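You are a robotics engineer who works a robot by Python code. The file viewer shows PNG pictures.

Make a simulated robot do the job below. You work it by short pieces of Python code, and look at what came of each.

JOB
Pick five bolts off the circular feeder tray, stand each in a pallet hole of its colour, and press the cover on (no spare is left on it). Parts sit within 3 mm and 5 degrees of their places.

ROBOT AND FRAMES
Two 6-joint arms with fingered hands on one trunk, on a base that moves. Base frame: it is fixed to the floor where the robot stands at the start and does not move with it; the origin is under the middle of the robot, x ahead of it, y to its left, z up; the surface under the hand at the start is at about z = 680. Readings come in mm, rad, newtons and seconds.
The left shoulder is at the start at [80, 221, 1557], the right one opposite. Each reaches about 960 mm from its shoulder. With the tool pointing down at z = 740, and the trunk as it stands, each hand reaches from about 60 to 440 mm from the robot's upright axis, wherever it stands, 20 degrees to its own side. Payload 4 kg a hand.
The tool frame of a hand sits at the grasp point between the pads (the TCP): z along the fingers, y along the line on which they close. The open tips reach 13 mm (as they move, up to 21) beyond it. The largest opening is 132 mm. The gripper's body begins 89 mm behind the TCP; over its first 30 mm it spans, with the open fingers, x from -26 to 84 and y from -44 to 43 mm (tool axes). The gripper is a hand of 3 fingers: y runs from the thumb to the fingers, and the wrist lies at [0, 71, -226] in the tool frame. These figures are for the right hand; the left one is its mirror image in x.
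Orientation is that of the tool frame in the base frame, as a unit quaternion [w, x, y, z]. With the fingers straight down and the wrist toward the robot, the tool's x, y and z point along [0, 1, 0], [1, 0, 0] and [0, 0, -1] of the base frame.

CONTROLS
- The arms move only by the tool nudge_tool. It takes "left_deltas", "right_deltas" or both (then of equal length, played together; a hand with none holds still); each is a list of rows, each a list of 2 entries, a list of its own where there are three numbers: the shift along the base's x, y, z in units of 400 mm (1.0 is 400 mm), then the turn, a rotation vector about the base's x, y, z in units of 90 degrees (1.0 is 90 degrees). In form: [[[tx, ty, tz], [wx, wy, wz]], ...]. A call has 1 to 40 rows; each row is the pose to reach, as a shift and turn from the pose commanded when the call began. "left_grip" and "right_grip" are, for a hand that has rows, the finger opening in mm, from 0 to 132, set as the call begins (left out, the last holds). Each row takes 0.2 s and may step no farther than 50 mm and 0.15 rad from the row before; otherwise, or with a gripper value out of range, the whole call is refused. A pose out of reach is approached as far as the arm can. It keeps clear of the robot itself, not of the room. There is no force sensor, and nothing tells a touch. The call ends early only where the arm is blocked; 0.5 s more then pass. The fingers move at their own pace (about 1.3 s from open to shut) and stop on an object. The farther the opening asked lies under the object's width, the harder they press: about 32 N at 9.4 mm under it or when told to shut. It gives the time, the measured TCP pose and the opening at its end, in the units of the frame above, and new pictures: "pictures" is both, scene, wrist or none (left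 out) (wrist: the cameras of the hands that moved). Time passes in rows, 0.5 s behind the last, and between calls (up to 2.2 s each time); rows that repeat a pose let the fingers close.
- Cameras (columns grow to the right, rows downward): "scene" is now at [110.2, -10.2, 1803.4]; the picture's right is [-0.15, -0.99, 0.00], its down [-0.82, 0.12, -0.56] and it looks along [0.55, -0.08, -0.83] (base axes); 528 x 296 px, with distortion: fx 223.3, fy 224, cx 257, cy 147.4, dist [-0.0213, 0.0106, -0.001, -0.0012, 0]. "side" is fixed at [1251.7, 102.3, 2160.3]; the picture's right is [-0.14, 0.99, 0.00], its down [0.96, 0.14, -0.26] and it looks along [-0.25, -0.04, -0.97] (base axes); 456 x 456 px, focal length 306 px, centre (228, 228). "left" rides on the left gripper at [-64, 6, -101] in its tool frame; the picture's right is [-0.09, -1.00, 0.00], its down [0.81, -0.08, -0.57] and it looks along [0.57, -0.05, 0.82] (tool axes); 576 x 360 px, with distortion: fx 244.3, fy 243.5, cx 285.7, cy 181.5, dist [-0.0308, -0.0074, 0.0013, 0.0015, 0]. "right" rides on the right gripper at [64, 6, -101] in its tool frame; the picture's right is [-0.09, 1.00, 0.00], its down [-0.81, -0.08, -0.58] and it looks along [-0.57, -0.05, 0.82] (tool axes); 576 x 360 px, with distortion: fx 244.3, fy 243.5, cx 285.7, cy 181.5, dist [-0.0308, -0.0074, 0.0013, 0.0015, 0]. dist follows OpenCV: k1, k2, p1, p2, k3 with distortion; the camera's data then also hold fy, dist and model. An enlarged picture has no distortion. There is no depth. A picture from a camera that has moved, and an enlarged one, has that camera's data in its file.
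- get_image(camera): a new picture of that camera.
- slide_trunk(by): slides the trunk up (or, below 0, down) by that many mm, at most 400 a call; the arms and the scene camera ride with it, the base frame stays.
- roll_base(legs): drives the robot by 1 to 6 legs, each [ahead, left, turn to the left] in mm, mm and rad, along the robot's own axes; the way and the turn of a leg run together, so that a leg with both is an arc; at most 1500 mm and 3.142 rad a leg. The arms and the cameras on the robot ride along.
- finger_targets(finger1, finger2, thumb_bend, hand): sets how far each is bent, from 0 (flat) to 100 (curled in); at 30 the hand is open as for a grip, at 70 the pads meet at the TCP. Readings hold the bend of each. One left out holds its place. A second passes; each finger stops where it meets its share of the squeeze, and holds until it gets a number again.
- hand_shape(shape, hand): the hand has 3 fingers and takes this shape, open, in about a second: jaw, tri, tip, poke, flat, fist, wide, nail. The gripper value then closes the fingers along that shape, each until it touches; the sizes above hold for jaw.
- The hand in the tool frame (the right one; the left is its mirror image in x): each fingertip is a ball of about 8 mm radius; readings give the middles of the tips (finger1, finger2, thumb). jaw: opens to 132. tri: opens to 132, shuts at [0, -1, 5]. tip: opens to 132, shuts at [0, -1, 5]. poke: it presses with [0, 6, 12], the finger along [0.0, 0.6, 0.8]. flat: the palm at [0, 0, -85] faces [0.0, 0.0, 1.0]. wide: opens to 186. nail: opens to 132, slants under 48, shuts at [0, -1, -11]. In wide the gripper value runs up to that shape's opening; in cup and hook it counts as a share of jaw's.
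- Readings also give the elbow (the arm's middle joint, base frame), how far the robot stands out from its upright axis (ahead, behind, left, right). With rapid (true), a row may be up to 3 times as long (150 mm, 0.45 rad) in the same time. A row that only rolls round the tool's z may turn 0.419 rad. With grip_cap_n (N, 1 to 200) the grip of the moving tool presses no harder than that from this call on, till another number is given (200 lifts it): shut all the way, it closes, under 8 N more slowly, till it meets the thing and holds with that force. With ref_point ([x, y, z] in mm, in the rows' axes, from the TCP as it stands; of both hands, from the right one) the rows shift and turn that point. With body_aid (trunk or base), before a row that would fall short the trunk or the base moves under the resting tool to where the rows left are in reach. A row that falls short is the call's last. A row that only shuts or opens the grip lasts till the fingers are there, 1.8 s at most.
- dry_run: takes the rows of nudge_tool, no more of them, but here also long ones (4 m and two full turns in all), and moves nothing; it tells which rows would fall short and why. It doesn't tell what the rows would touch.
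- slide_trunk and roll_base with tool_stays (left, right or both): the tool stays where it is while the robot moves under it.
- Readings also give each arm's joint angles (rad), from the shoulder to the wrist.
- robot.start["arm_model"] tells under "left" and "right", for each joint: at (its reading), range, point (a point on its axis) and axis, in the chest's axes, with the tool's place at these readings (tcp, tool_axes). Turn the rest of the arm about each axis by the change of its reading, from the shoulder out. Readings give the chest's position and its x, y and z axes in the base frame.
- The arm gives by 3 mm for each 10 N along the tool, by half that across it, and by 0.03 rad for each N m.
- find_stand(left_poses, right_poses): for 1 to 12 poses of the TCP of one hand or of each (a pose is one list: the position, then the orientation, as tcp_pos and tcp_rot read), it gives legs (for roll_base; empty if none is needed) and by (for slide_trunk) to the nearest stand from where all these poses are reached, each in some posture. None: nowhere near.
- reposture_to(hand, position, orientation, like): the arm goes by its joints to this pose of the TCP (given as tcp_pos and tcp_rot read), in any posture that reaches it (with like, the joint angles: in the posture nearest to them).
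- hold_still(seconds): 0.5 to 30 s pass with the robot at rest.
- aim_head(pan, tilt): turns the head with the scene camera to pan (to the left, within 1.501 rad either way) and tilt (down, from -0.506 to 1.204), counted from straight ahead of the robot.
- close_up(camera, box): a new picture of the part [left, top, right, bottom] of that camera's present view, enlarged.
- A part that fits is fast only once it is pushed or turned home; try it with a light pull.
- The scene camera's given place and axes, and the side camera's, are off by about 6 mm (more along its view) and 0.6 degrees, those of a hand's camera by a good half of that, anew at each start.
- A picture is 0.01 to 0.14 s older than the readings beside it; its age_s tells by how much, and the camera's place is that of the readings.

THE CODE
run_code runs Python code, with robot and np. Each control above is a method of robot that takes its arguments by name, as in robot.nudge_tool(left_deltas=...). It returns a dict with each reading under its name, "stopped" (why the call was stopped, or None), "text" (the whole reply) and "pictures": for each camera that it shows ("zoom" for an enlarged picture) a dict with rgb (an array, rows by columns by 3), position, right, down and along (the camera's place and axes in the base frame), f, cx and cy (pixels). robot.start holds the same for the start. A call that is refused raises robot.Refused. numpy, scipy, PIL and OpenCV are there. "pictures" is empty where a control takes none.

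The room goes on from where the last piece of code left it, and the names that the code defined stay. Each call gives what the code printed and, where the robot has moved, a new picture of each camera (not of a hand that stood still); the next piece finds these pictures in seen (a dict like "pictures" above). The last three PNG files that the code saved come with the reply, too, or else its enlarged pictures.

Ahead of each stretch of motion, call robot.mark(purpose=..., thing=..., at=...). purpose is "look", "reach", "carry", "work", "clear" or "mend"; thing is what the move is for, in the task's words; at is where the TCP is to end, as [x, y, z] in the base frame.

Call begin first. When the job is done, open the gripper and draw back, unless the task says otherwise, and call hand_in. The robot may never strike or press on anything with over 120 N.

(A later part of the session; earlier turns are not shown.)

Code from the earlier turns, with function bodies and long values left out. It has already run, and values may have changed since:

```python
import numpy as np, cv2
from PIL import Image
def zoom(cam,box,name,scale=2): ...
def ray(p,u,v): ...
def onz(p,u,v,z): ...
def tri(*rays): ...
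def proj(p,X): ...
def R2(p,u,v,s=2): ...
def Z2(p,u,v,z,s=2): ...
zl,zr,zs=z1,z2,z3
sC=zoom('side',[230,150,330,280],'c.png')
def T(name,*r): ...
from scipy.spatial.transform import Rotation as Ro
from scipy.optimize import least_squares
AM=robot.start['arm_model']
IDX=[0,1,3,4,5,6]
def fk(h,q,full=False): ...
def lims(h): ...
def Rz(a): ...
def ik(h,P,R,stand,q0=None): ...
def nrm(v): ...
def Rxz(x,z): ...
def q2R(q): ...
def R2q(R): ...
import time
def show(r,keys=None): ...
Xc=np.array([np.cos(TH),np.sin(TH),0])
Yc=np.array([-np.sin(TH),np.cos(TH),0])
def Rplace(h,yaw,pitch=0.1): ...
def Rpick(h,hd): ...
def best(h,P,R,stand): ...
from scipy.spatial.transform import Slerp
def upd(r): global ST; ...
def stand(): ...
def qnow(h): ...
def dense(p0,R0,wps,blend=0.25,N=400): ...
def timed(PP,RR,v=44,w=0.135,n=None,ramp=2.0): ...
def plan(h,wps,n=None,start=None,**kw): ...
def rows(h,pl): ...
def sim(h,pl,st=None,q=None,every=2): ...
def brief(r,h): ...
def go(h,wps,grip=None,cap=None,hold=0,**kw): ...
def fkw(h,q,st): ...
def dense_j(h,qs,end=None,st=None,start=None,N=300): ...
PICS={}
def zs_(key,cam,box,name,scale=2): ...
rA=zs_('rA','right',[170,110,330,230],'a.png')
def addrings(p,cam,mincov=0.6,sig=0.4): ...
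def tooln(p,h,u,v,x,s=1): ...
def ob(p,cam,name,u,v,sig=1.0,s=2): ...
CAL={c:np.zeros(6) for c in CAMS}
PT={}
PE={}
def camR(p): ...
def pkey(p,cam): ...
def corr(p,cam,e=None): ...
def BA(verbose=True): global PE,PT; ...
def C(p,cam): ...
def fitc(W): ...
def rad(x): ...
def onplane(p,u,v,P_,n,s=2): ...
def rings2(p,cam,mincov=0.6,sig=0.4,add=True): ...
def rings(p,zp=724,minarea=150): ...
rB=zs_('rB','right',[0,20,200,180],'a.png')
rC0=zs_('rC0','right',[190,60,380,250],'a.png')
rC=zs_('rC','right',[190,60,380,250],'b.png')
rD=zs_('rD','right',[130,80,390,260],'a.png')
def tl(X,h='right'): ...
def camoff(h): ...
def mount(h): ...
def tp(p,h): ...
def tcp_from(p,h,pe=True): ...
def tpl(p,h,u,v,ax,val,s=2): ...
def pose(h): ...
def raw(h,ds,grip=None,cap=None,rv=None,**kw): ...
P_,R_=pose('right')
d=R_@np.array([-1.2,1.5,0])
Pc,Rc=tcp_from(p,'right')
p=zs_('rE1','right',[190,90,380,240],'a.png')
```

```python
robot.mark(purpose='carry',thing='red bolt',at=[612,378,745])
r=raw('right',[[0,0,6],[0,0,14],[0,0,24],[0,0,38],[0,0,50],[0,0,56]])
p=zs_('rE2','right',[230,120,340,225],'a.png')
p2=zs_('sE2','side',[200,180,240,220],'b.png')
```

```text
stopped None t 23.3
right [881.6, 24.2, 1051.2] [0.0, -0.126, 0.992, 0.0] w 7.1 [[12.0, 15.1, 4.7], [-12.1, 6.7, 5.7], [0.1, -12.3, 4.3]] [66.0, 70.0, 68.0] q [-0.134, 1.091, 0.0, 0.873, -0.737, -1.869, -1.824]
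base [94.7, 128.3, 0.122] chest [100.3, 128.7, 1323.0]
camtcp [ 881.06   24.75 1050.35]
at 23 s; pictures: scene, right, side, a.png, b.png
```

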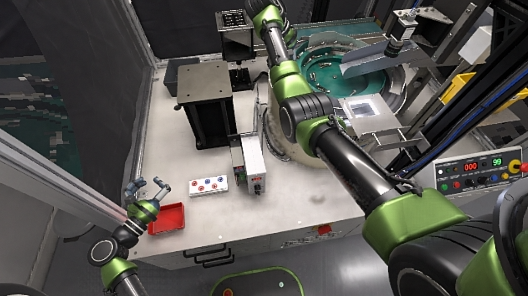

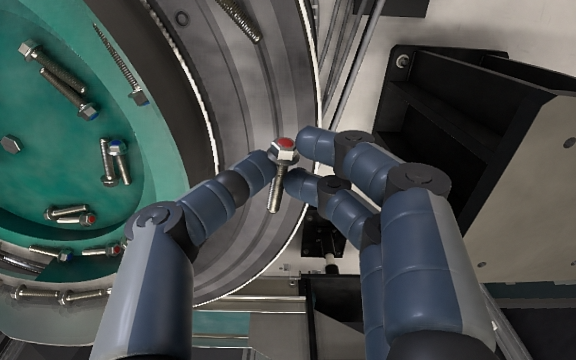

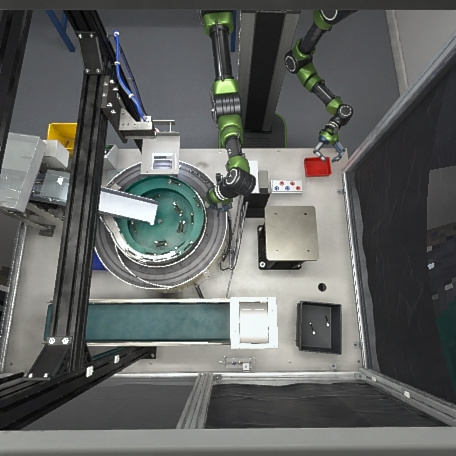

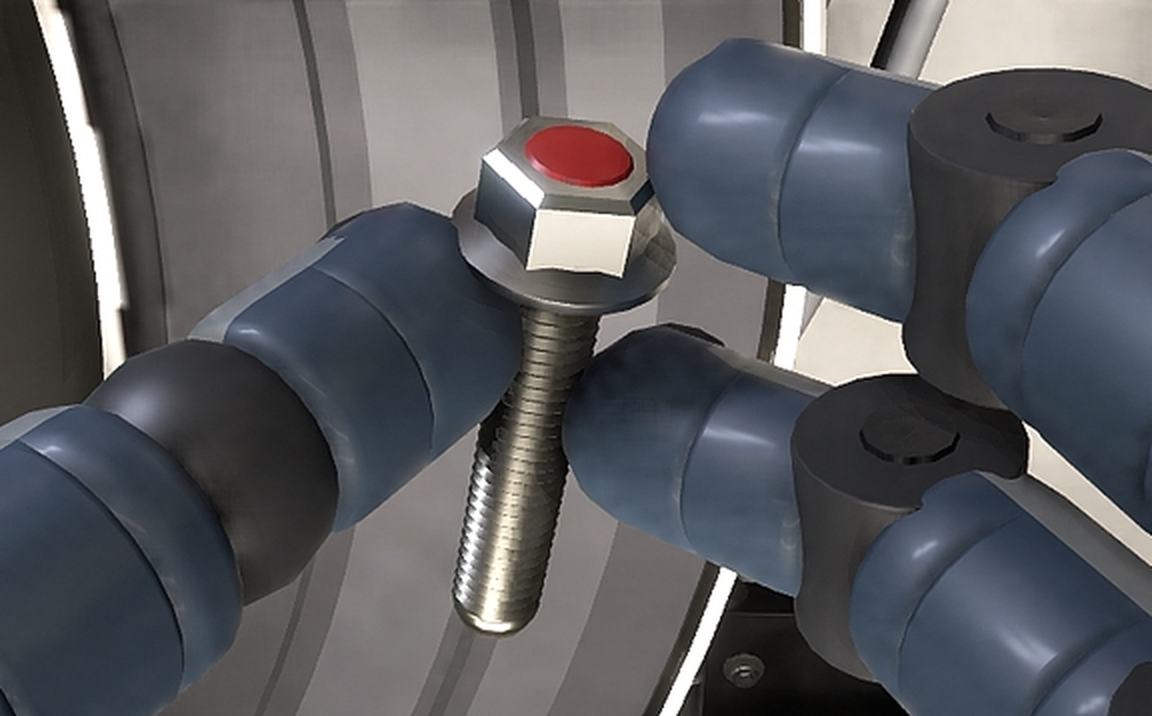

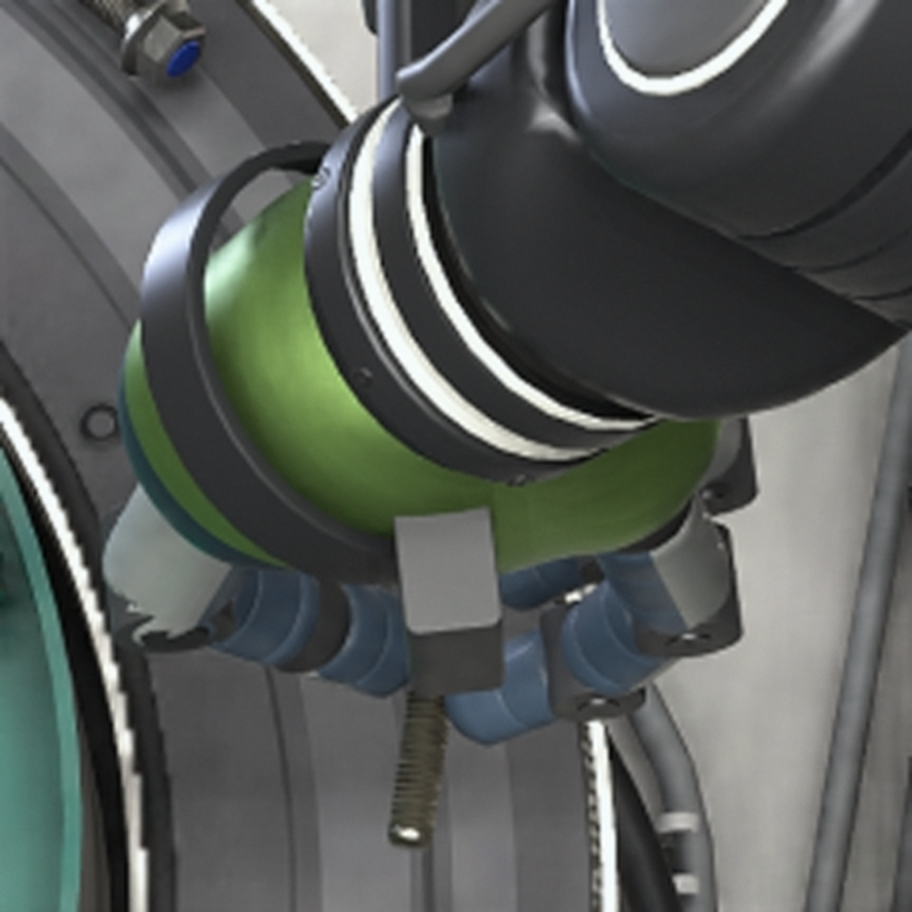

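```python
def dotcontour(p,near,s=2,rad_=90):
    im=p['rgb'].astype(float);R_,G_,B_=im[...,0],im[...,1],im[...,2]
    sc_=np.maximum((R_-np.maximum(G_,B_))/(R_+30),(B_-np.maximum(R_,G_))/(B_+30))
    big=cv2.resize(sc_.astype(np.float32),None,fx=4,fy=4,interpolation=cv2.INTER_CUBIC)
    u,v=int(near[0]*4/s),int(near[1]*4/s);th=0.5*np.median(big[v-6:v+7,u-6:u+7])+0.03
    n,lab=cv2.connectedComponents((big>th).astype(np.uint8));m=(lab==lab[v,u]).astype(np.uint8)
    c=max(cv2.findContours(m,cv2.RETR_EXTERNAL,cv2.CHAIN_APPROX_NONE)[0],key=len)
    return (c[:,0,:]+.5)/4-.5
DIM=dict(rd=4.0,hd=8.2,rf=8.5,rs=4.0,L=40.)
def frame(a):
    e1=nrm(np.cross(a,[0,0,1.] if abs(a[2])<.9 else [1.,0,0]));return e1,np.cross(a,e1)
def projN(p,X):
    d=X-np.array(p['position']);z=d@np.array(p['along']);return np.c_[p['cx']+p['f']*(d@np.array(p['right']))/z,p['cy']+p.get('fy',p['f'])*(d@np.array(p['down']))/z]
def circ(F,a,s,r,n=90):
    e1,e2=frame(a);t=np.linspace(0,2*np.pi,n+1)[:,None];return F-a*s+r*(np.cos(t)*e1+np.sin(t)*e2)
def hull_sd(uvs,pts):
    h=cv2.convexHull((uvs*64).astype(np.float32));return np.array([cv2.pointPolygonTest(h,(float(u*64),float(v*64)),True)/64 for u,v in pts])
def shapes(p,F,a,D):
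    return dict(dot=projN(p,circ(F,a,-D['hd'],D['rd'])),fl=projN(p,np.r_[circ(F,a,0,D['rf']),circ(F,a,-1.1,D['rf'])]),
      sh=projN(p,np.r_[circ(F,a,0,D['rs']),circ(F,a,D['L']-1,D['rs']),circ(F,a,D['L'],D['rs']-0.9)]))
def px(l,s=2): return (np.array(l,float)+.5)/s-.5
def boltfit(views,F0,a0,free=(),D=None,pri=None):
    D=dict(D or DIM);e1,e2=frame(nrm(a0))
    def un(x):
        d=dict(D);d.update({k:x[5+i] for i,k in enumerate(free)});return x[:3],nrm(nrm(a0)+x[3]/40*e1+x[4]/40*e2),d
    def f(x):
        F,a,d=un(x);o=[]
        for p,ft in views:
            S_=shapes(p,F,a,d)
            for k,pts in ft.items(): o.append(hull_sd(S_[k],pts)*min(1,np.sqrt(8/len(pts))))
        if pri:o.append(pri(F,a,d))
        return np.concatenate(o)
    s=least_squares(f,np.r_[F0,0,0,[D[k] for k in free]],diff_step=None,jac=lambda x:np.array([(f(x+0.03*e)-f(x-0.03*e))/0.06 for e in np.eye(len(x))]).T,max_nfev=40)
    F,a,d=un(s.x);return F,a,d,np.sqrt((s.fun**2).mean())
def overlay(p,pc,F,a,name,D=None,extra=()):
    im=cv2.resize(p['rgb'],None,fx=2,fy=2,interpolation=cv2.INTER_CUBIC).copy()
    for uv in list(shapes(pc,F,a,D or DIM).values())+list(extra):
        h=cv2.convexHull((((uv+.5)*2-.5)*16).astype(np.int32));cv2.polylines(im,[h],True,(0,255,0),1,cv2.LINE_AA,4)
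    Image.fromarray(im).save(name)
p0=PICS['rE0'];p=PICS['rE2']
ft0=dict(dot=dotcontour(p0,(471,238))[::6],fl=px([(420,296),(549,276),(480,325)]),sh=px([(476,335),(523,325),(521,490),(566,484),(545,511)]))
Pc,Rc=tcp_from(p0,'right');d0=Rc.T@(PT['B4d']-Pc);t0=Rc.T@(PT['B4t']-Pc);a0=nrm(d0-t0)
F,a,D,e=boltfit([(tp(p0,'right'),ft0)],d0-8*a0,a0,free=('rd','hd','rf','rs'),pri=lambda F,a,d:np.r_[(F+a*d['hd']-d0)/0.5,(a-a0)*60]);print(F,a,D,e)
ft=dict(dot=dotcontour(p,(579,155))[::8],fl=px([(452,222),(676,255),(560,311),(620,310),(490,285)]),sh=px([(524,315),(454,598),(599,322),(539,606),(495,636),(466,520),(555,530)]))
F1,a1,D1,e=boltfit([(tp(p,'right'),ft)],np.array([8,0,7.]),nrm([1,.2,-.1]),D=D);print(F1,a1,F1-40*a1,e)
overlay(p,tp(p,'right'),F1,a1,'a.png',D);overlay(p0,tp(p0,'right'),F,a,'b.png',D)
Pc,Rc=tcp_from(p,'right');overlay(p2,corr(p2,'side'),Pc+Rc@F1,Rc@a1,'c.png',D)
```

```text
[  7.61 -24.33   8.2 ] [ 1.   -0.02 -0.09] {'rd': np.float64(4.2200020372892215), 'hd': np.float64(7.829636927629529), 'rf': np.float64(8.484507372013281), 'rs': np.float64(3.3980226286274884), 'L': 40.0} 0.31438023657362374
[4.18 0.33 5.94] [ 0.97  0.25 -0.06] [-34.46  -9.76   8.27] 1.207307245127596
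at 23 s; pictures: a.png, b.png, c.png
```

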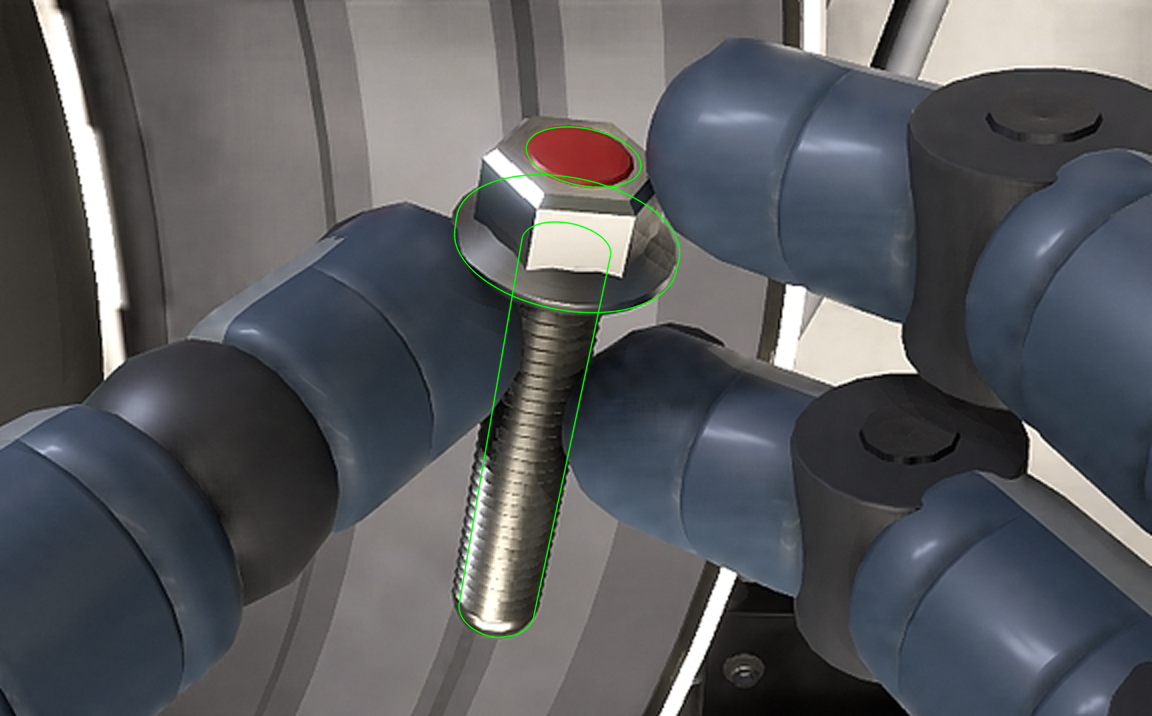

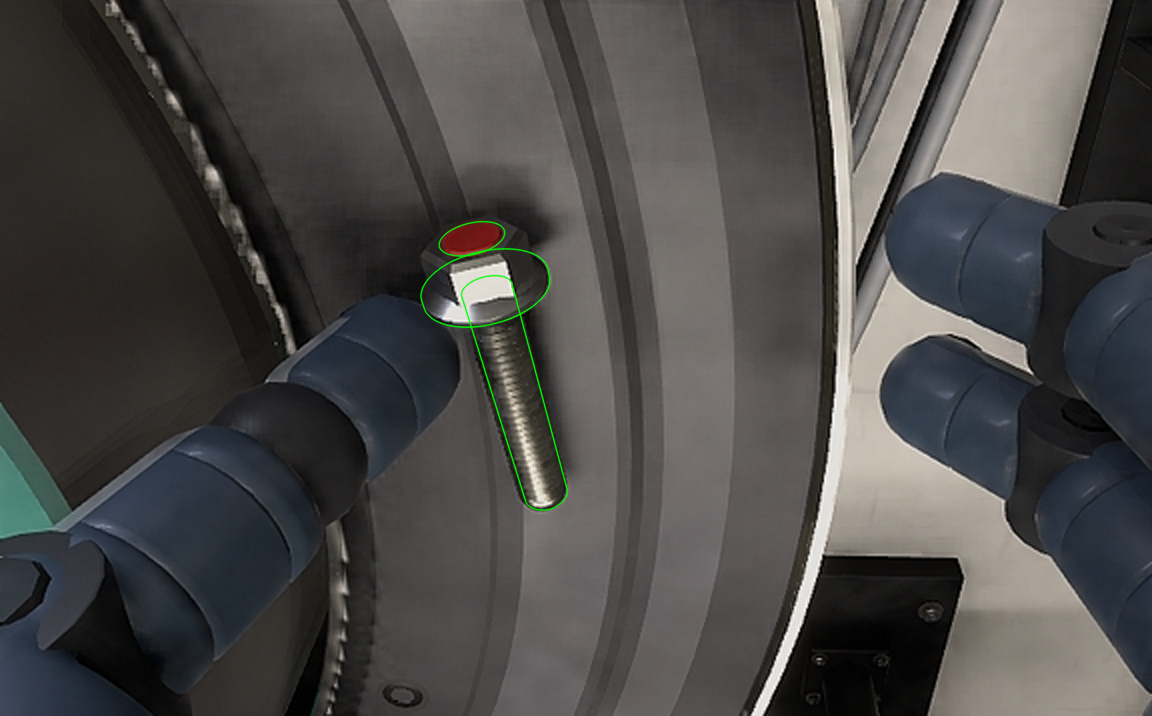

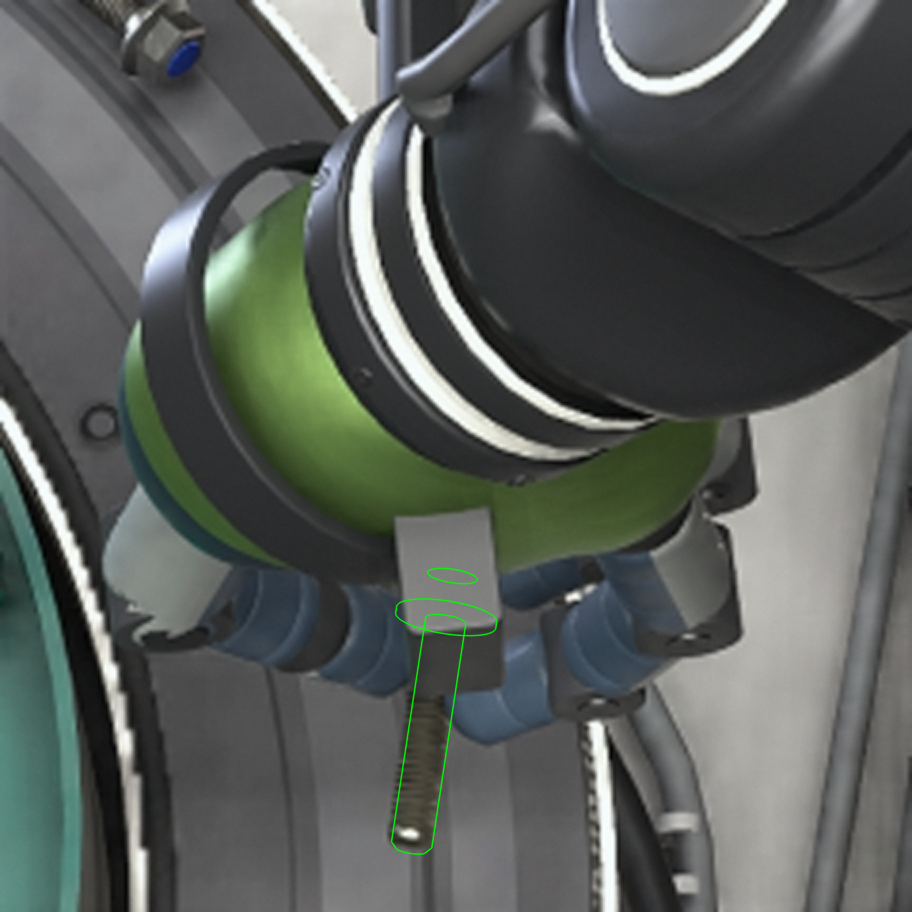

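```python
def totool(p,cam,Pc,Rc):
    q=corr(p,cam);q['position']=Rc.T@(q['position']-Pc)
    for k in('right','down','along'):q[k]=Rc.T@q[k]
    return q
DIM.update(rs=3.9,rd=4.0,hd=8.2)
ft=dict(dot=dotcontour(p,(579,155))[::8],fl=px([(452,222),(676,255),(560,311),(620,310),(490,285)]),sh=px([(481,425),(466,520),(454,598),(599,322),(568,480),(556,535),(540,603),(495,636)]))
dc=ft['dot'];print(dc.min(0)*2+.5,dc.max(0)*2+.5)
F1,a1,D1,e=boltfit([(tp(p,'right'),ft)],np.array([8,0,7.]),nrm([1,.2,-.1]),free=('rd','hd','rs'));print(F1,a1,F1-40*a1,D1,e)
fs=dict(sh=px([(405,700),(446,703),(389,830),(431,835),(410,848)]))
F2,a2,D2,e=boltfit([(tp(p,'right'),ft),(totool(p2,'side',Pc,Rc),fs)],F1,a1,free=('rd','hd','rs','rf'));print(F2,a2,F2-40*a2,D2,e)
overlay(p,tp(p,'right'),F1,a1,'a.png',D1)
overlay(p2,totool(p2,'side',Pc,Rc),F1,a1,'b.png',D1)
```

```text
[524.75 124.75] [632.25 186.75]
[4.41 0.14 5.76] [ 0.97  0.25 -0.08] [-34.24  -9.71   8.79] {'rd': np.float64(3.991667877455308), 'hd': np.float64(7.85587721944575), 'rf': 8.5, 'rs': np.float64(3.9112927471988646), 'L': 40.0} 0.29514442504274463
[5.25 0.22 4.25] [ 0.97  0.25 -0.08] [-33.36  -9.66   7.63] {'rd': np.float64(3.908884394519431), 'hd': np.float64(7.7757390665563655), 'rf': np.float64(8.335277137504809), 'rs': np.float64(3.816186605956185), 'L': 40.0} 0.5773890512151829
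at 23 s; pictures: a.png, b.png
```

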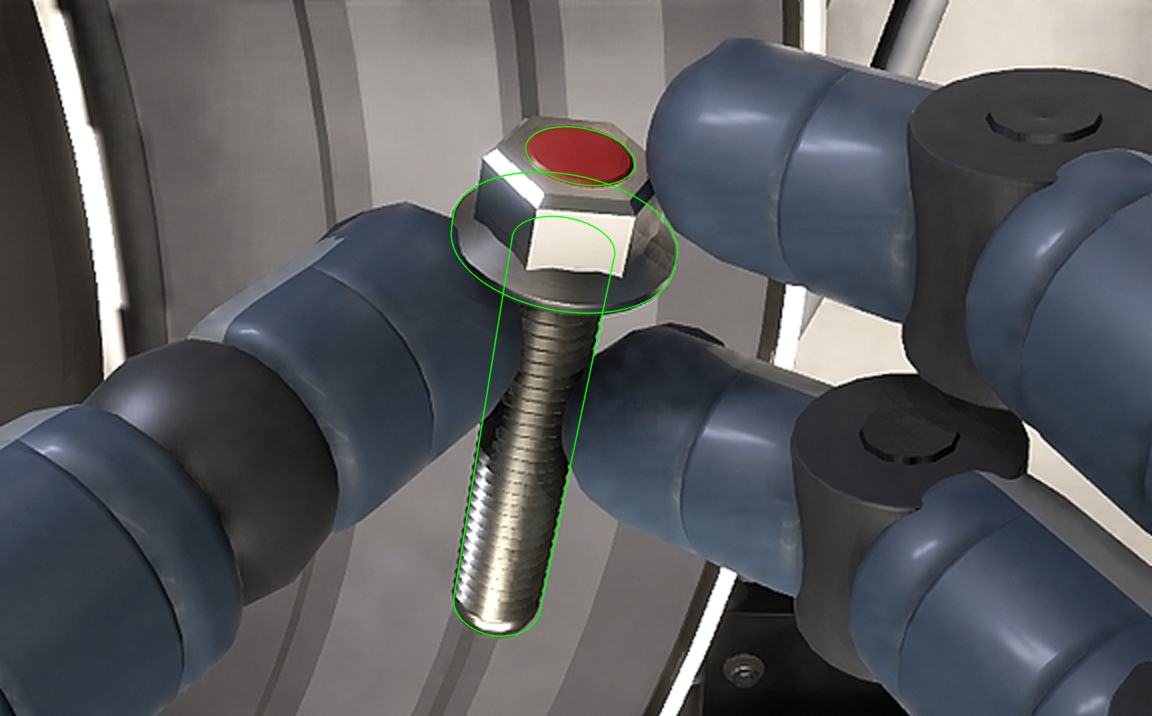

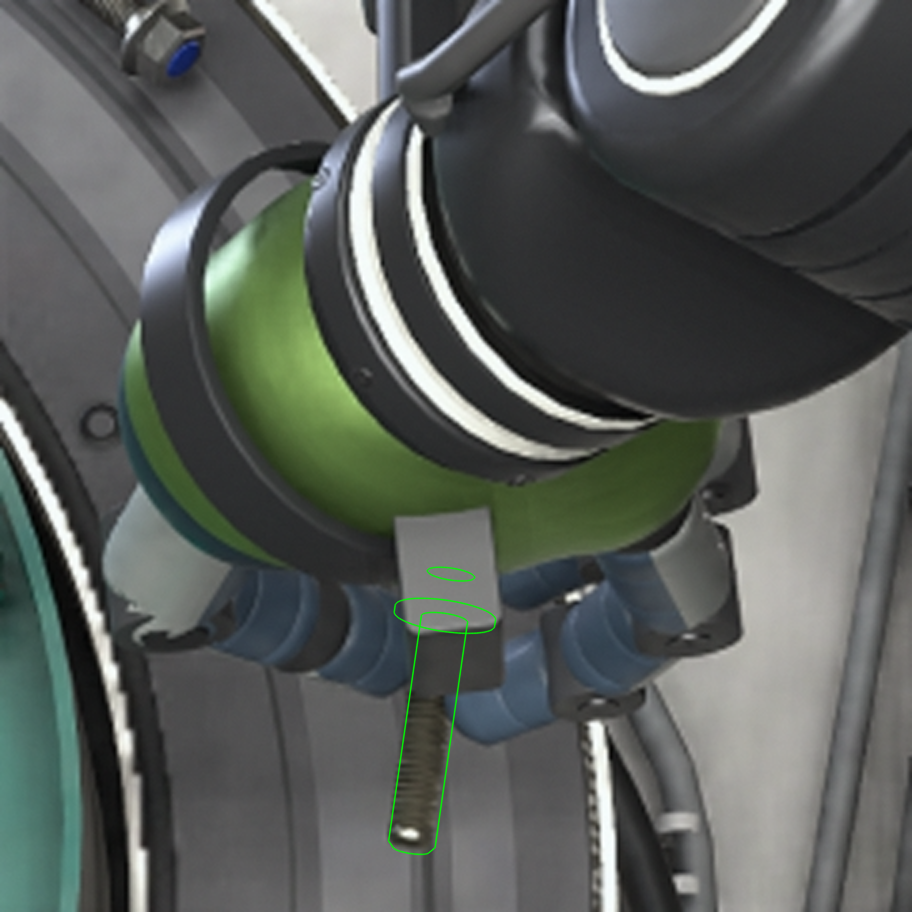

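```python
DIM.update(rs=3.9,rd=3.97,hd=7.85,rf=8.45)
sCc=corr(sC,'side');zlc=corr(zl,'left')
for a,b in [((640,177),(643,494)),((626,56),(858,480)),((803,48),(838,661)),((818,163),(653,672))]:
    x,e=tri(R2(sCc,*a),R2(zlc,*b));print('bin',x,e)
print('bin base',Z2(sCc,638,190,680),Z2(zlc,642,462,680),Z2(zlc,828,440,680))
sH=zs_('sH','scene',[130,140,290,250],'a.png')
lH=zs_('lH','left',[380,120,576,360],'b.png')
```

```text
bin [536.86 413.95 719.26] [0.85, 0.85]
bin [442.18 396.45 720.33] [0.61, 0.61]
bin [410.99 528.88 708.97] [0.82, 0.82]
bin [508.87 541.8  715.18] [1.79, 1.79]
bin base [529.   421.25 680.  ] [531.3  425.92 680.  ] [442.67 404.05 680.  ]
at 23 s; pictures: a.png, b.png
```

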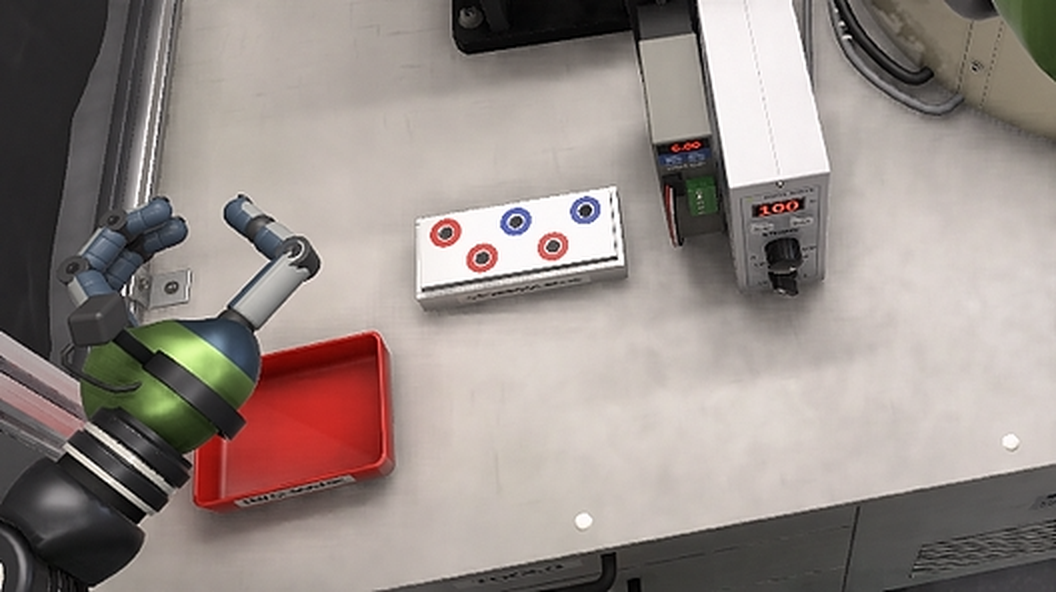

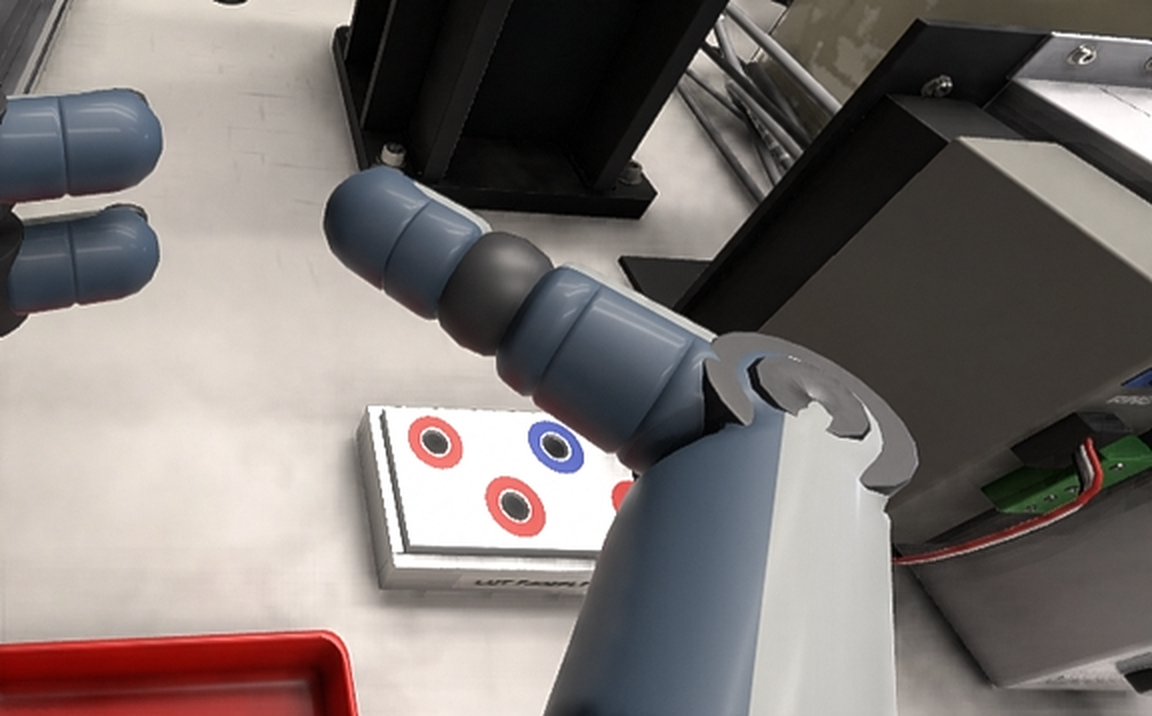

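```python
def cel(x,y): return np.array([x,y,0])@Xc,np.array([x,y,0])@Yc
def cbox(p1,p2,z0,z1):
    a=np.array(cel(*p1));b=np.array(cel(*p2));return ('b',np.r_[np.minimum(a,b),z0],np.r_[np.maximum(a,b),z1])
OB={'table':('b',np.array([420,-1300,0]),np.array([1900,620,681])),
 'white':cbox((555,84),(740,180),680,880),'grey':cbox((590,150),(738,235),680,875),
 'ped':cbox((800,205),(1025,450),680,990),'bin':cbox((440,395),(511,545),680,721),
 'pallet':cbox((586,248),(626,403),680,717),'feeder':('c',np.array([944,-210]),276,982),'bowl':('c',np.array([944,-210]),182,1022),
 'frame':cbox((590,-180),(780,-315),1020,1037),'fbrk':cbox((550,-188),(612,-330),1020,1085),'icam':cbox((695,-208),(775,-350),1190,1400),
 'post':cbox((500,-320),(612,-420),680,2100),'lpost':cbox((455,585),(500,635),680,2100),'lwall':('b',np.array([545,505,680]),np.array([1900,620,2100]))}
def sdf(o,X):
    if o[0]=='b':
        c=np.c_[X@Xc,X@Yc,X[:,2]];d=np.maximum(o[1]-c,c-o[2])
    else: d=np.c_[np.linalg.norm(X[:,:2]-o[1],axis=1)-o[2],X[:,2]-o[3]]
    return np.linalg.norm(np.maximum(d,0),axis=1)+np.minimum(d.max(1),0)
def spheres(h,w=8,bolt=True):
    s=1 if h=='right' else -1;k=(w-8)/2;L=[]
    for x in(12,-12): L+=[(x,12+k,5,8),(x,29+.75*k,-13,10),(x,38+.55*k,-30,10),(x,46+.35*k,-46,13),(x,38,-72,13)]
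    L+=[(0,-13-k,4.5,8),(0,-28-.75*k,-12,10),(0,-38-.55*k,-29,10.5),(0,-47-.35*k,-45,13),(0,-33,-70,13),(0,-15,-105,27),(0,15,-105,27),(0,10,-135,38),(-40,0,-135,11),(0,36,-180,40),(0,71,-226,55),(66,6,-108,19),(50,6,-125,14)]
    if bolt:L+=[(-30,-8,8,5)]
    L=np.array(L,float);L[:,0]*=s;return L
def clear(h,pl,st=None,q=None,w=8,bolt=True,skip=(),other=True,thr=25):
    st=st or stand();q=qnow(h) if q is None else q;L=spheres(h,w,bolt);res={};Q=[];emax=0
    oh='left' if h=='right' else 'right'
    if other:
        Po,Ro_=pose(oh);Lo=spheres(oh,50,False);Xo=Lo[:,:3]@Ro_.T+Po
    for i,(p,R) in enumerate(zip(pl[0],pl[1].as_matrix())):
        q,e,pts=ik(h,p,R,st,q);Q.append(q);emax=max(emax,e)
        X=L[:,:3]@R.T+p;rr=L[:,3]
        arm=np.array([pts[2]+(pts[4]-pts[2])*t for t in np.linspace(0,.85,7)]+[pts[1]+(pts[2]-pts[1])*t for t in (.3,.55,.8)])
        X=np.r_[X,arm];rr=np.r_[rr,[62,55,45,40,40,42,48,60,55,50]]
        ds={k:sdf(o,X)-rr for k,o in OB.items() if k not in skip}
        if other: ds['other']=(np.linalg.norm(X[:,None]-Xo[None],axis=2)-Lo[:,3]).min(1)-rr
        for k,d in ds.items():
            if k not in res or d.min()<res[k][0]:res[k]=(round(float(d.min()),1),i,int(d.argmin()))
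    Q=np.array(Q);print('rows',len(Q),'ikerr',round(emax,1),'maxdq',np.abs(np.diff(Q,axis=0)).max(0) if len(Q)>1 else 0,'qend',Q[-1]);print({k:v for k,v in res.items() if v[0]<thr});return Q
def Rins(a,yaw):
    a=nrm(a);z=np.array([0,0,1.]);zt=nrm(z-a*(a@z));At=np.c_[a,zt,np.cross(a,zt)]
    u=np.array([0,0,1.]);f=np.array([np.cos(yaw),np.sin(yaw),0]);return np.c_[u,f,np.cross(u,f)]@At.T
Fb=np.array([4.5,0.15,5.6]);ab=nrm([0.966,0.247,-0.078]);tipb=Fb-40*ab
Ri=Rins(ab,0.62);Ppre=PT['H5']+[0,0,22]-Ri@tipb;print(Ppre)
st=stand()
qe,e,_=ik('right',Ppre,Ri,st,[-0.7,0.1,1,2.3,-0.6,-0.8]);print(qe,e)
qv,e,_=ik('right',Ppre+[-30,-55,95],Ri,st,qe);print(qv,e)
q0=qnow('right');qm=(q0+qv)/2+np.array([0.03,0.05,0.2,0,0,0])
pl=timed(*dense_j('right',[q0,qm,qv,qe],end=(Ppre,Ri)));print(pl[0][::2].round(0))
Q=clear('right',pl,thr=60)
print(robot.dry_run(right_deltas=rows('right',pl))['text'])
```

```text
[608.64 374.18 774.23]
[-0.67  0.07  1.18  1.69 -0.51 -0.4 ] 2.965375542157568e-13
[-0.62 -0.17  1.72  1.2  -0.6   0.16] 7.77024709716215e-13
[[ 884.   32. 1048.]
 [ 900.   84. 1033.]
 [ 905.  148. 1025.]
 [ 897.  211. 1025.]
 [ 874.  268. 1028.]
 [ 842.  314. 1031.]
 [ 805.  347. 1029.]
 [ 768.  365. 1015.]
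 [ 731.  370.  992.]
 [ 696.  366.  965.]
 [ 663.  355.  934.]
 [ 630.  340.  904.]
 [ 600.  324.  877.]
 [ 579.  320.  869.]
 [ 590.  350.  804.]
 [ 609.  374.  774.]]
rows 31 ikerr 0.0 maxdq [0.03 0.08 0.18 0.19 0.05 0.19] qend [-0.67  0.07  1.18  1.69 -0.51 -0.4 ]
{'table': (54.1, 30, 18), 'white': (21.4, 22, 20), 'grey': (12.9, 21, 18), 'ped': (-11.7, 12, 13), 'bin': (39.8, 30, 13), 'pallet': (20.7, 30, 23), 'feeder': (37.9, 2, 10), 'bowl': (43.8, 0, 11)}
every row is in reach
right fingertips at the last pose, as now bent (base frame): [[621.0, 369.0, 789.0], [619.0, 369.0, 764.0], [606.0, 386.0, 771.0]]
at 23 s; pictures: scene, side
```

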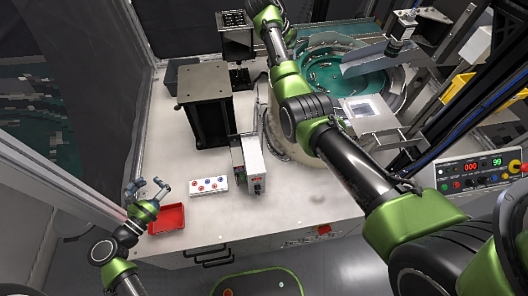

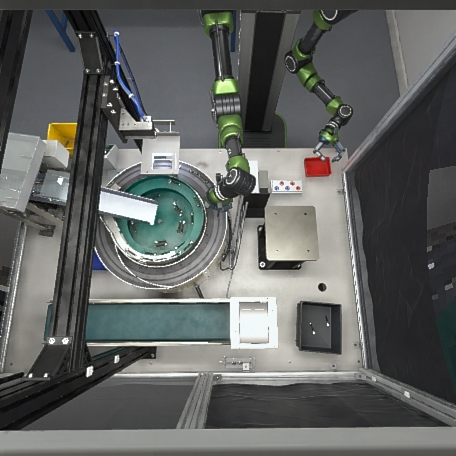

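```python
from scipy.interpolate import CubicSpline
def curve(p0,R0,vias,P1,R1,rot=(0,1),N=400,Rmid=None):
    P=np.array([p0]+list(vias)+[P1],float);s=np.r_[0,np.cumsum(np.linalg.norm(np.diff(P,axis=0),axis=1))];s/=s[-1]
    u=np.linspace(0,1,N);PP=CubicSpline(s,P,bc_type='natural')(u)
    a=np.clip((u-rot[0])/(rot[1]-rot[0]),0,1)
    if Rmid is None: RR=Slerp([0,1],Ro.from_matrix(np.array([R0,R1])))(a)
    else:
        from scipy.spatial.transform import RotationSpline
        Rs=[R0]+list(Rmid)+[R1];L=np.r_[0,np.cumsum([Ro.from_matrix(Rs[i+1]@Rs[i].T).magnitude() for i in range(len(Rs)-1)])]
        RR=RotationSpline(L/L[-1],Ro.from_matrix(np.array(Rs)))(a)
    return PP,RR
p0,R0=pose('right')
pl=timed(*curve(p0,R0,[(740,130,1035),(610,260,930),(590,345,820)],Ppre,Ri,rot=(0,0.9)));print(pl[0][::2].round(0))
Q=clear('right',pl,thr=60);print(Q[::2])
print(robot.dry_run(right_deltas=rows('right',pl))['text'])
```

```text
[[ 876.   29. 1050.]
 [ 839.   55. 1050.]
 [ 798.   86. 1047.]
 [ 758.  116. 1040.]
 [ 719.  147. 1027.]
 [ 683.  178. 1008.]
 [ 651.  209.  982.]
 [ 623.  241.  951.]
 [ 602.  273.  915.]
 [ 589.  305.  875.]
 [ 587.  336.  834.]
 [ 605.  369.  783.]]
rows 24 ikerr 166.2 maxdq [0.13 0.18 0.39 0.31 0.11 0.18] qend [-0.66  0.57  0.03  2.49 -1.04 -1.44]
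{'table': (34.9, 21, 30), 'white': (-47.1, 18, 30), 'grey': (12.9, 18, 9), 'bin': (39.8, 23, 13), 'pallet': (20.7, 23, 23), 'feeder': (0.4, 14, 30), 'bowl': (44.8, 0, 11)}
[[-0.13  1.09  0.85 -0.72 -1.88 -1.79]
 [-0.13  1.06  0.93 -0.58 -2.03 -1.68]
 [-0.12  1.33  0.33 -0.33 -2.03 -1.39]
 [-0.11  1.45  0.03 -0.11 -2.   -1.18]
 [-0.11  1.39  0.03  0.11 -2.03 -1.05]
 [-0.11  1.31  0.03  0.34 -2.03 -0.93]
 [-0.11  1.21  0.03  0.57 -1.98 -0.87]
 [-0.11  1.06  0.03  0.84 -1.87 -0.91]
 [-0.14  0.85  0.03  1.2  -1.68 -1.07]
 [-0.29  0.65  0.03  1.73 -1.46 -1.3 ]
 [-0.55  0.55  0.03  2.33 -1.26 -1.48]
 [-0.65  0.56  0.03  2.5  -1.07 -1.46]]
right hand would fall short: row 3, 4, 5, 6, 7, 8, 9, 10, 11, 12, 13, 14, 15, 16, 17, 18, 19, 20, 21, 22, 23, 24 (row 3: joint 5 at its end (1 is at the shoulder); short by 18.0 mm and 0.087 rad; another posture of the arm reaches the last pose; with body_aid the robot looks for a place from which the rows are in reach)
right fingertips at the last pose, as now bent (base frame): [[621.0, 369.0, 789.0], [619.0, 369.0, 764.0], [606.0, 386.0, 771.0]]
at 23 s; pictures: scene, side
```

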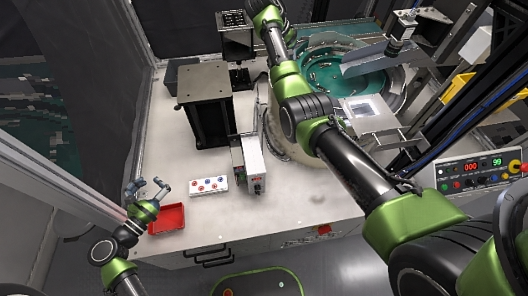

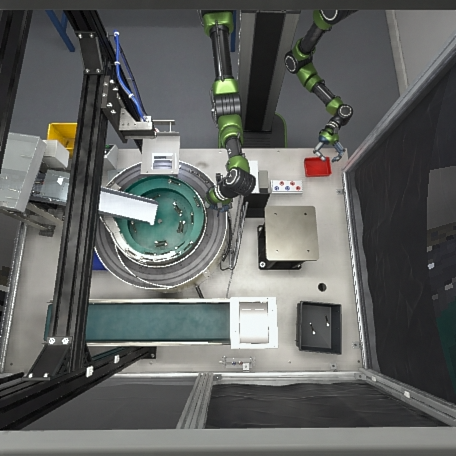

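```python
def hybrid(h,vias,P1,R1,qe,rot=(0,1),st=None,start=None,q0=None,N=80,wmid=None):
    st=st or stand();p0,R0=pose(h) if start is None else start
    q0=ik(h,p0,R0,st,qnow(h) if q0 is None else q0)[0];qe,e,_=ik(h,P1,R1,st,qe)
    if e>1:print('end unreachable',e)
    PP,_=curve(p0,R0,vias,P1,R1,N=N);u=np.linspace(0,1,N);a=np.clip((u-rot[0])/(rot[1]-rot[0]),0,1)
    q=q0[:3].copy();Rs=[];L=lims(h)
    for P_,t in zip(PP,a):
        wq=q0[3:]*(1-t)+qe[3:]*t
        if wmid is not None: wq=wq+np.array(wmid)*np.sin(np.pi*t)
        q=least_squares(lambda x:fkw(h,np.r_[x,wq],st)[0]-P_,np.clip(q,L[:3,0]+1e-3,L[:3,1]-1e-3),bounds=(L[:3,0],L[:3,1])).x
        Rs.append(fkw(h,np.r_[q,wq],st)[1])
    RR=Ro.from_matrix(np.array(Rs));w0=(Ro.from_matrix(R0)*RR[0].inv()).as_rotvec();w1=(Ro.from_matrix(R1)*RR[-1].inv()).as_rotvec()
    return PP,Ro.from_rotvec(w0*(1-u[:,None])+w1*u[:,None])*RR
pl=timed(*hybrid('right',[(760,150,1045),(625,275,940),(592,345,825)],Ppre,Ri,qe,rot=(0,0.92)));print(pl[0][::2].round(0))
Q=clear('right',pl,thr=60);print(Q[::2])
print(robot.dry_run(right_deltas=rows('right',pl))['text'])
```

```text
[[ 880.   26. 1050.]
 [ 858.   49. 1052.]
 [ 825.   84. 1053.]
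 [ 794.  116. 1052.]
 [ 763.  147. 1046.]
 [ 731.  177. 1034.]
 [ 700.  205. 1016.]
 [ 670.  231.  993.]
 [ 643.  257.  964.]
 [ 619.  282.  930.]
 [ 600.  307.  891.]
 [ 591.  330.  851.]
 [ 595.  354.  810.]
 [ 609.  374.  774.]]
rows 27 ikerr 31.9 maxdq [0.07 0.13 0.29 0.21 0.13 0.24] qend [-0.67  0.07  1.18  1.69 -0.51 -0.4 ]
{'table': (54.1, 26, 18), 'white': (4.5, 19, 18), 'grey': (16.8, 21, 9), 'ped': (53.8, 10, 23), 'bin': (39.8, 26, 13), 'pallet': (20.7, 26, 23), 'feeder': (50.3, 2, 23), 'bowl': (43.1, 0, 11)}
[[-0.13  1.13  0.77 -0.72 -1.85 -1.81]
 [-0.13  1.29  0.45 -0.59 -1.87 -1.8 ]
 [-0.11  1.08  0.9  -0.38 -2.03 -1.78]
 [-0.08  0.85  1.29 -0.1  -2.03 -1.62]
 [-0.06  0.66  1.57  0.17 -2.03 -1.35]
 [-0.07  0.52  1.72  0.38 -2.03 -1.08]
 [-0.08  0.37  1.81  0.56 -1.92 -0.85]
 [-0.12  0.2   1.86  0.71 -1.73 -0.66]
 [-0.19  0.06  1.87  0.82 -1.51 -0.49]
 [-0.29 -0.04  1.82  0.92 -1.26 -0.33]
 [-0.42 -0.1   1.74  1.03 -1.   -0.19]
 [-0.55 -0.1   1.61  1.16 -0.74 -0.08]
 [-0.66 -0.04  1.43  1.41 -0.52 -0.08]
 [-0.67  0.07  1.18  1.69 -0.51 -0.4 ]]
right hand would fall short: row 5, 6, 7, 8, 9, 10, 11, 12, 13, 14, 15, 16, 17, 18, 19, 20, 21, 22, 23, 24, 25, 26, 27 (row 5: joint 5 at its end (1 is at the shoulder); short by 25.0 mm and 0.14 rad; another posture of the arm reaches the last pose; with body_aid the robot looks for a place from which the rows are in reach)
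right fingertips at the last pose, as now bent (base frame): [[621.0, 369.0, 789.0], [619.0, 369.0, 764.0], [606.0, 386.0, 771.0]]
at 23 s; pictures: scene, side
```

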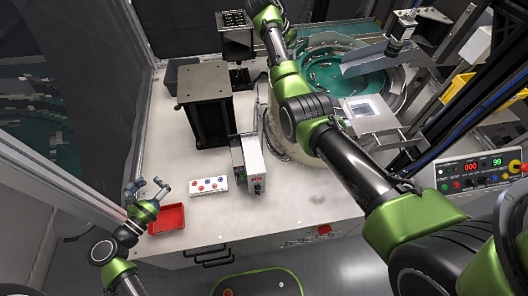

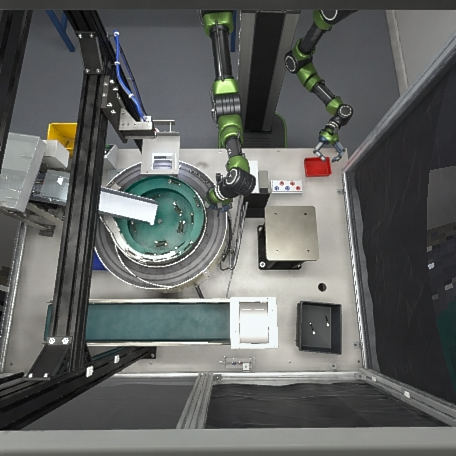

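```python
from scipy.interpolate import BSpline
def fkN(h,Q,st):
    m=AM[h];n=len(Q);R=np.tile(np.eye(3),(n,1,1));t=np.zeros((n,3));pts=[]
    for k,i in enumerate(IDX):
        a=nrm(m['axis'][i]);p=np.array(m['point'][i]);pts.append(R@p+t)
        K=np.array([[0,-a[2],a[1]],[a[2],0,-a[0]],[-a[1],a[0],0]]);th=(Q[:,k]-m['at'][i])[:,None,None]
        Ri=np.eye(3)+np.sin(th)*K+(1-np.cos(th))*(K@K)
        t=np.einsum('nij,nj->ni',R,p-Ri@p)+t;R=R@Ri
    bx,by,th,cz=st;Rc=Rz(th);c=np.array([bx,by,cz])+Rc@np.array([5.2,1.5,0])
    return (R@np.array(m['tcp'])+t)@Rc.T+c,Rc@R@np.array(m['tool_axes']).T,[p@Rc.T+c for p in pts]
def optpath(h,P1,R1,qe,st=None,start=None,q0=None,w=8,bolt=True,margin=35,nc=5,din=None,dout=None,other=True,init=None,extra=None,skip=(),wrot=0.6,q5min=0.35):
    st=st or stand();p0,R0=pose(h) if start is None else start
    q0=ik(h,p0,R0,st,qnow(h) if q0 is None else q0)[0];qe,e,_=ik(h,P1,R1,st,qe)
    if e>1:print('end unreachable',e)
    n=nc+2;kn=np.r_[0,0,0,np.linspace(0,1,n-2),1,1,1];N=41;u=np.linspace(0,1,N)
    Bm=BSpline.design_matrix(u,kn,3).toarray();gv=np.array([kn[i+1:i+4].mean() for i in range(n)])
    C0=q0+gv[:,None]*(qe-q0)
    if init is not None:C0=C0+np.sin(np.pi*gv)[:,None]*np.array(init)
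    L=spheres(h,w,bolt) if extra is None else np.r_[spheres(h,w,False),extra];Lm=lims(h);oh='left' if h=='right' else 'right'
    obs=[o for k,o in OB.items() if k not in skip]
    if other: Po,Ro_=pose(oh) if other is True else other;Lo=spheres(oh,40,False);Xo=Lo[:,:3]@Ro_.T+Po
    rr=np.r_[L[:,3],[62,55,45,40,42,60,55]];Rc=Rz(st[2]);cc=np.array([st[0],st[1],0])
    def dist(Q):
        P,R,pts=fkN(h,Q,st)
        X=np.concatenate([np.einsum('nij,kj->nki',R,L[:,:3])+P[:,None]]+[(pts[2]+(pts[4]-pts[2])*t)[:,None] for t in(0,.2,.4,.6,.8)]+[(pts[1]+(pts[2]-pts[1])*t)[:,None] for t in(.35,.7)],1)
        Xf=X.reshape(-1,3);d=np.min([sdf(o,Xf) for o in obs],0).reshape(len(Q),-1)-rr
        if other:d=np.minimum(d,(np.linalg.norm(X[:,:,None]-Xo,axis=3)-Lo[:,3]).min(2)-rr)
        return P,R,pts,d
    de=dist(np.array([q0,qe]))[3]
    mg=np.minimum(margin,np.minimum(de[0]+u[:,None]*400,de[1]+(1-u[:,None])*400))
    def f(x):
        C=np.r_[[q0],x.reshape(nc,6),[qe]];Q=Bm@C;P,R,pts,d=dist(Q)
        dP=np.diff(P,axis=0);dR=np.diff(R,axis=0).reshape(N-1,9)*235*wrot
        le=(pts[2]-cc)@Rc;body=np.maximum(0,185-np.hypot(np.maximum(np.abs(le[:,0]-0)-20,0),le[:,1]))
        o=[dP.ravel(),dR.ravel(),np.diff(Q,axis=0).ravel()*110,np.diff(P,2,axis=0).ravel()*3,np.maximum(0,mg-d).ravel()*2.0,body,
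           (np.maximum(0,np.minimum(Lm[:,0]+0.1,np.minimum(q0,qe))-Q)+np.maximum(0,Q-np.maximum(Lm[:,1]-0.1,np.maximum(q0,qe)))).ravel()*2000,
           np.maximum(0,min(0.35,q0[2],qe[2])-Q[:,2])*500,np.maximum(0,min(q5min,abs(q0[4]),abs(qe[4]))-np.abs(Q[:,4]))*500]
        if din is not None:o.append((nrm(dP[-1])-nrm(din))*60)
        if dout is not None:o.append((nrm(dP[0])-nrm(dout))*60)
        return np.concatenate(o)
    s=least_squares(f,C0[1:-1].ravel(),max_nfev=40)
    C=np.r_[[q0],s.x.reshape(nc,6),[qe]];uu=np.linspace(0,1,400);Q=BSpline.design_matrix(uu,kn,3).toarray()@C
    P,R,_=fkN(h,Q,st);RR=Ro.from_matrix(R);a=uu[:,None]
    w0=(Ro.from_matrix(R0)*RR[0].inv()).as_rotvec();w1=(Ro.from_matrix(R1)*RR[-1].inv()).as_rotvec()
    return P+(p0-P[0])*(1-a)+(np.array(P1)-P[-1])*a,Ro.from_rotvec(w0*(1-a)+w1*a)*RR
t=time.time();pl=timed(*optpath('right',Ppre,Ri,qe,din=[0.3,0.2,-1]));print(time.time()-t);print(pl[0][::2].round(0))
Q=clear('right',pl,thr=60);print(Q[::2])
print(robot.dry_run(right_deltas=rows('right',pl))['text'])
```

```text
8.30233883857727
[[ 879.   30. 1049.]
 [ 865.   63. 1036.]
 [ 840.   99. 1022.]
 [ 807.  133. 1010.]
 [ 766.  166.  999.]
 [ 724.  201.  987.]
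 [ 686.  239.  972.]
 [ 654.  275.  955.]
 [ 624.  304.  934.]
 [ 599.  327.  907.]
 [ 589.  348.  864.]
 [ 600.  367.  803.]
 [ 609.  374.  774.]]
rows 25 ikerr 0.0 maxdq [0.05 0.08 0.15 0.21 0.14 0.13] qend [-0.67  0.07  1.18  1.69 -0.51 -0.4 ]
{'table': (54.1, 24, 18), 'white': (31.7, 24, 20), 'grey': (33.0, 17, 18), 'ped': (33.7, 8, 5), 'bin': (39.8, 24, 13), 'pallet': (20.7, 24, 23), 'feeder': (34.0, 4, 11), 'bowl': (43.7, 0, 11)}
[[-0.13  1.08  0.87 -0.71 -1.86 -1.8 ]
 [-0.13  0.95  1.13 -0.53 -1.91 -1.7 ]
 [-0.12  0.79  1.38 -0.33 -1.93 -1.52]
 [-0.12  0.63  1.59 -0.12 -1.93 -1.29]
 [-0.13  0.48  1.75  0.08 -1.91 -1.03]
 [-0.17  0.33  1.85  0.26 -1.85 -0.77]
 [-0.23  0.2   1.91  0.41 -1.7  -0.52]
 [-0.32  0.07  1.92  0.52 -1.47 -0.32]
 [-0.42 -0.03  1.89  0.64 -1.19 -0.16]
 [-0.52 -0.09  1.8   0.79 -0.91 -0.08]
 [-0.61 -0.08  1.61  1.07 -0.65 -0.12]
 [-0.67  0.01  1.33  1.47 -0.51 -0.3 ]
 [-0.67  0.07  1.18  1.69 -0.51 -0.4 ]]
every row is in reach
right fingertips at the last pose, as now bent (base frame): [[621.0, 369.0, 789.0], [619.0, 369.0, 764.0], [606.0, 386.0, 771.0]]
at 23 s; pictures: scene, side
```

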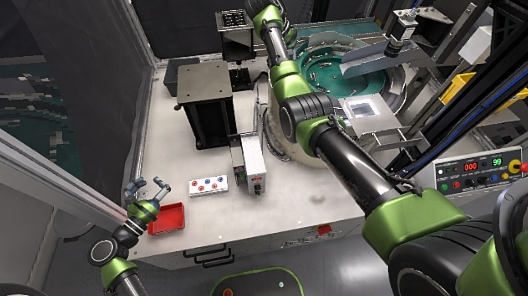

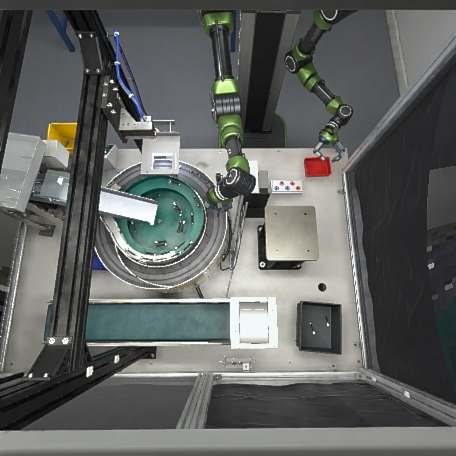

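```python
def run(h,pl,grip=None,cap=None,hold=0,**kw):
    rw=rows(h,pl);rw+=[rw[-1]]*hold;a={h+'_deltas':rw};a.update(kw)
    if grip is not None:a[h+'_grip']=grip
    if cap is not None:a['grip_cap_n']=cap
    r=upd(robot.nudge_tool(**a));brief(r,h);print('camtcp',pose(h)[0],'target',pl[0][-1]);return r
robot.mark(purpose='carry',thing='red bolt',at=[609,374,740])
r=run('right',pl)
p=zs_('i1','right',[220,120,360,290],'a.png')
p2=zs_('i1s','side',[280,165,316,201],'b.png')
p3=zs_('i1l','left',[310,235,430,335],'c.png')
```

```text
stopped None t 28.7
right [608.8, 375.6, 773.4] [-0.124, 0.663, 0.312, 0.669] w 6.5 [[11.5, 13.8, 5.4], [-12.1, 6.7, 5.7], [0.1, -12.3, 4.3]] [66.0, 70.0, 68.0] q [-0.675, 0.068, 0.0, 1.19, 1.684, -0.503, -0.401]
base [94.7, 128.3, 0.122] chest [98.3, 128.9, 1322.5]
camtcp [607.86 374.86 774.47] target [608.64 374.18 774.23]
at 29 s; pictures: scene, right, side, a.png, b.png, c.png
```

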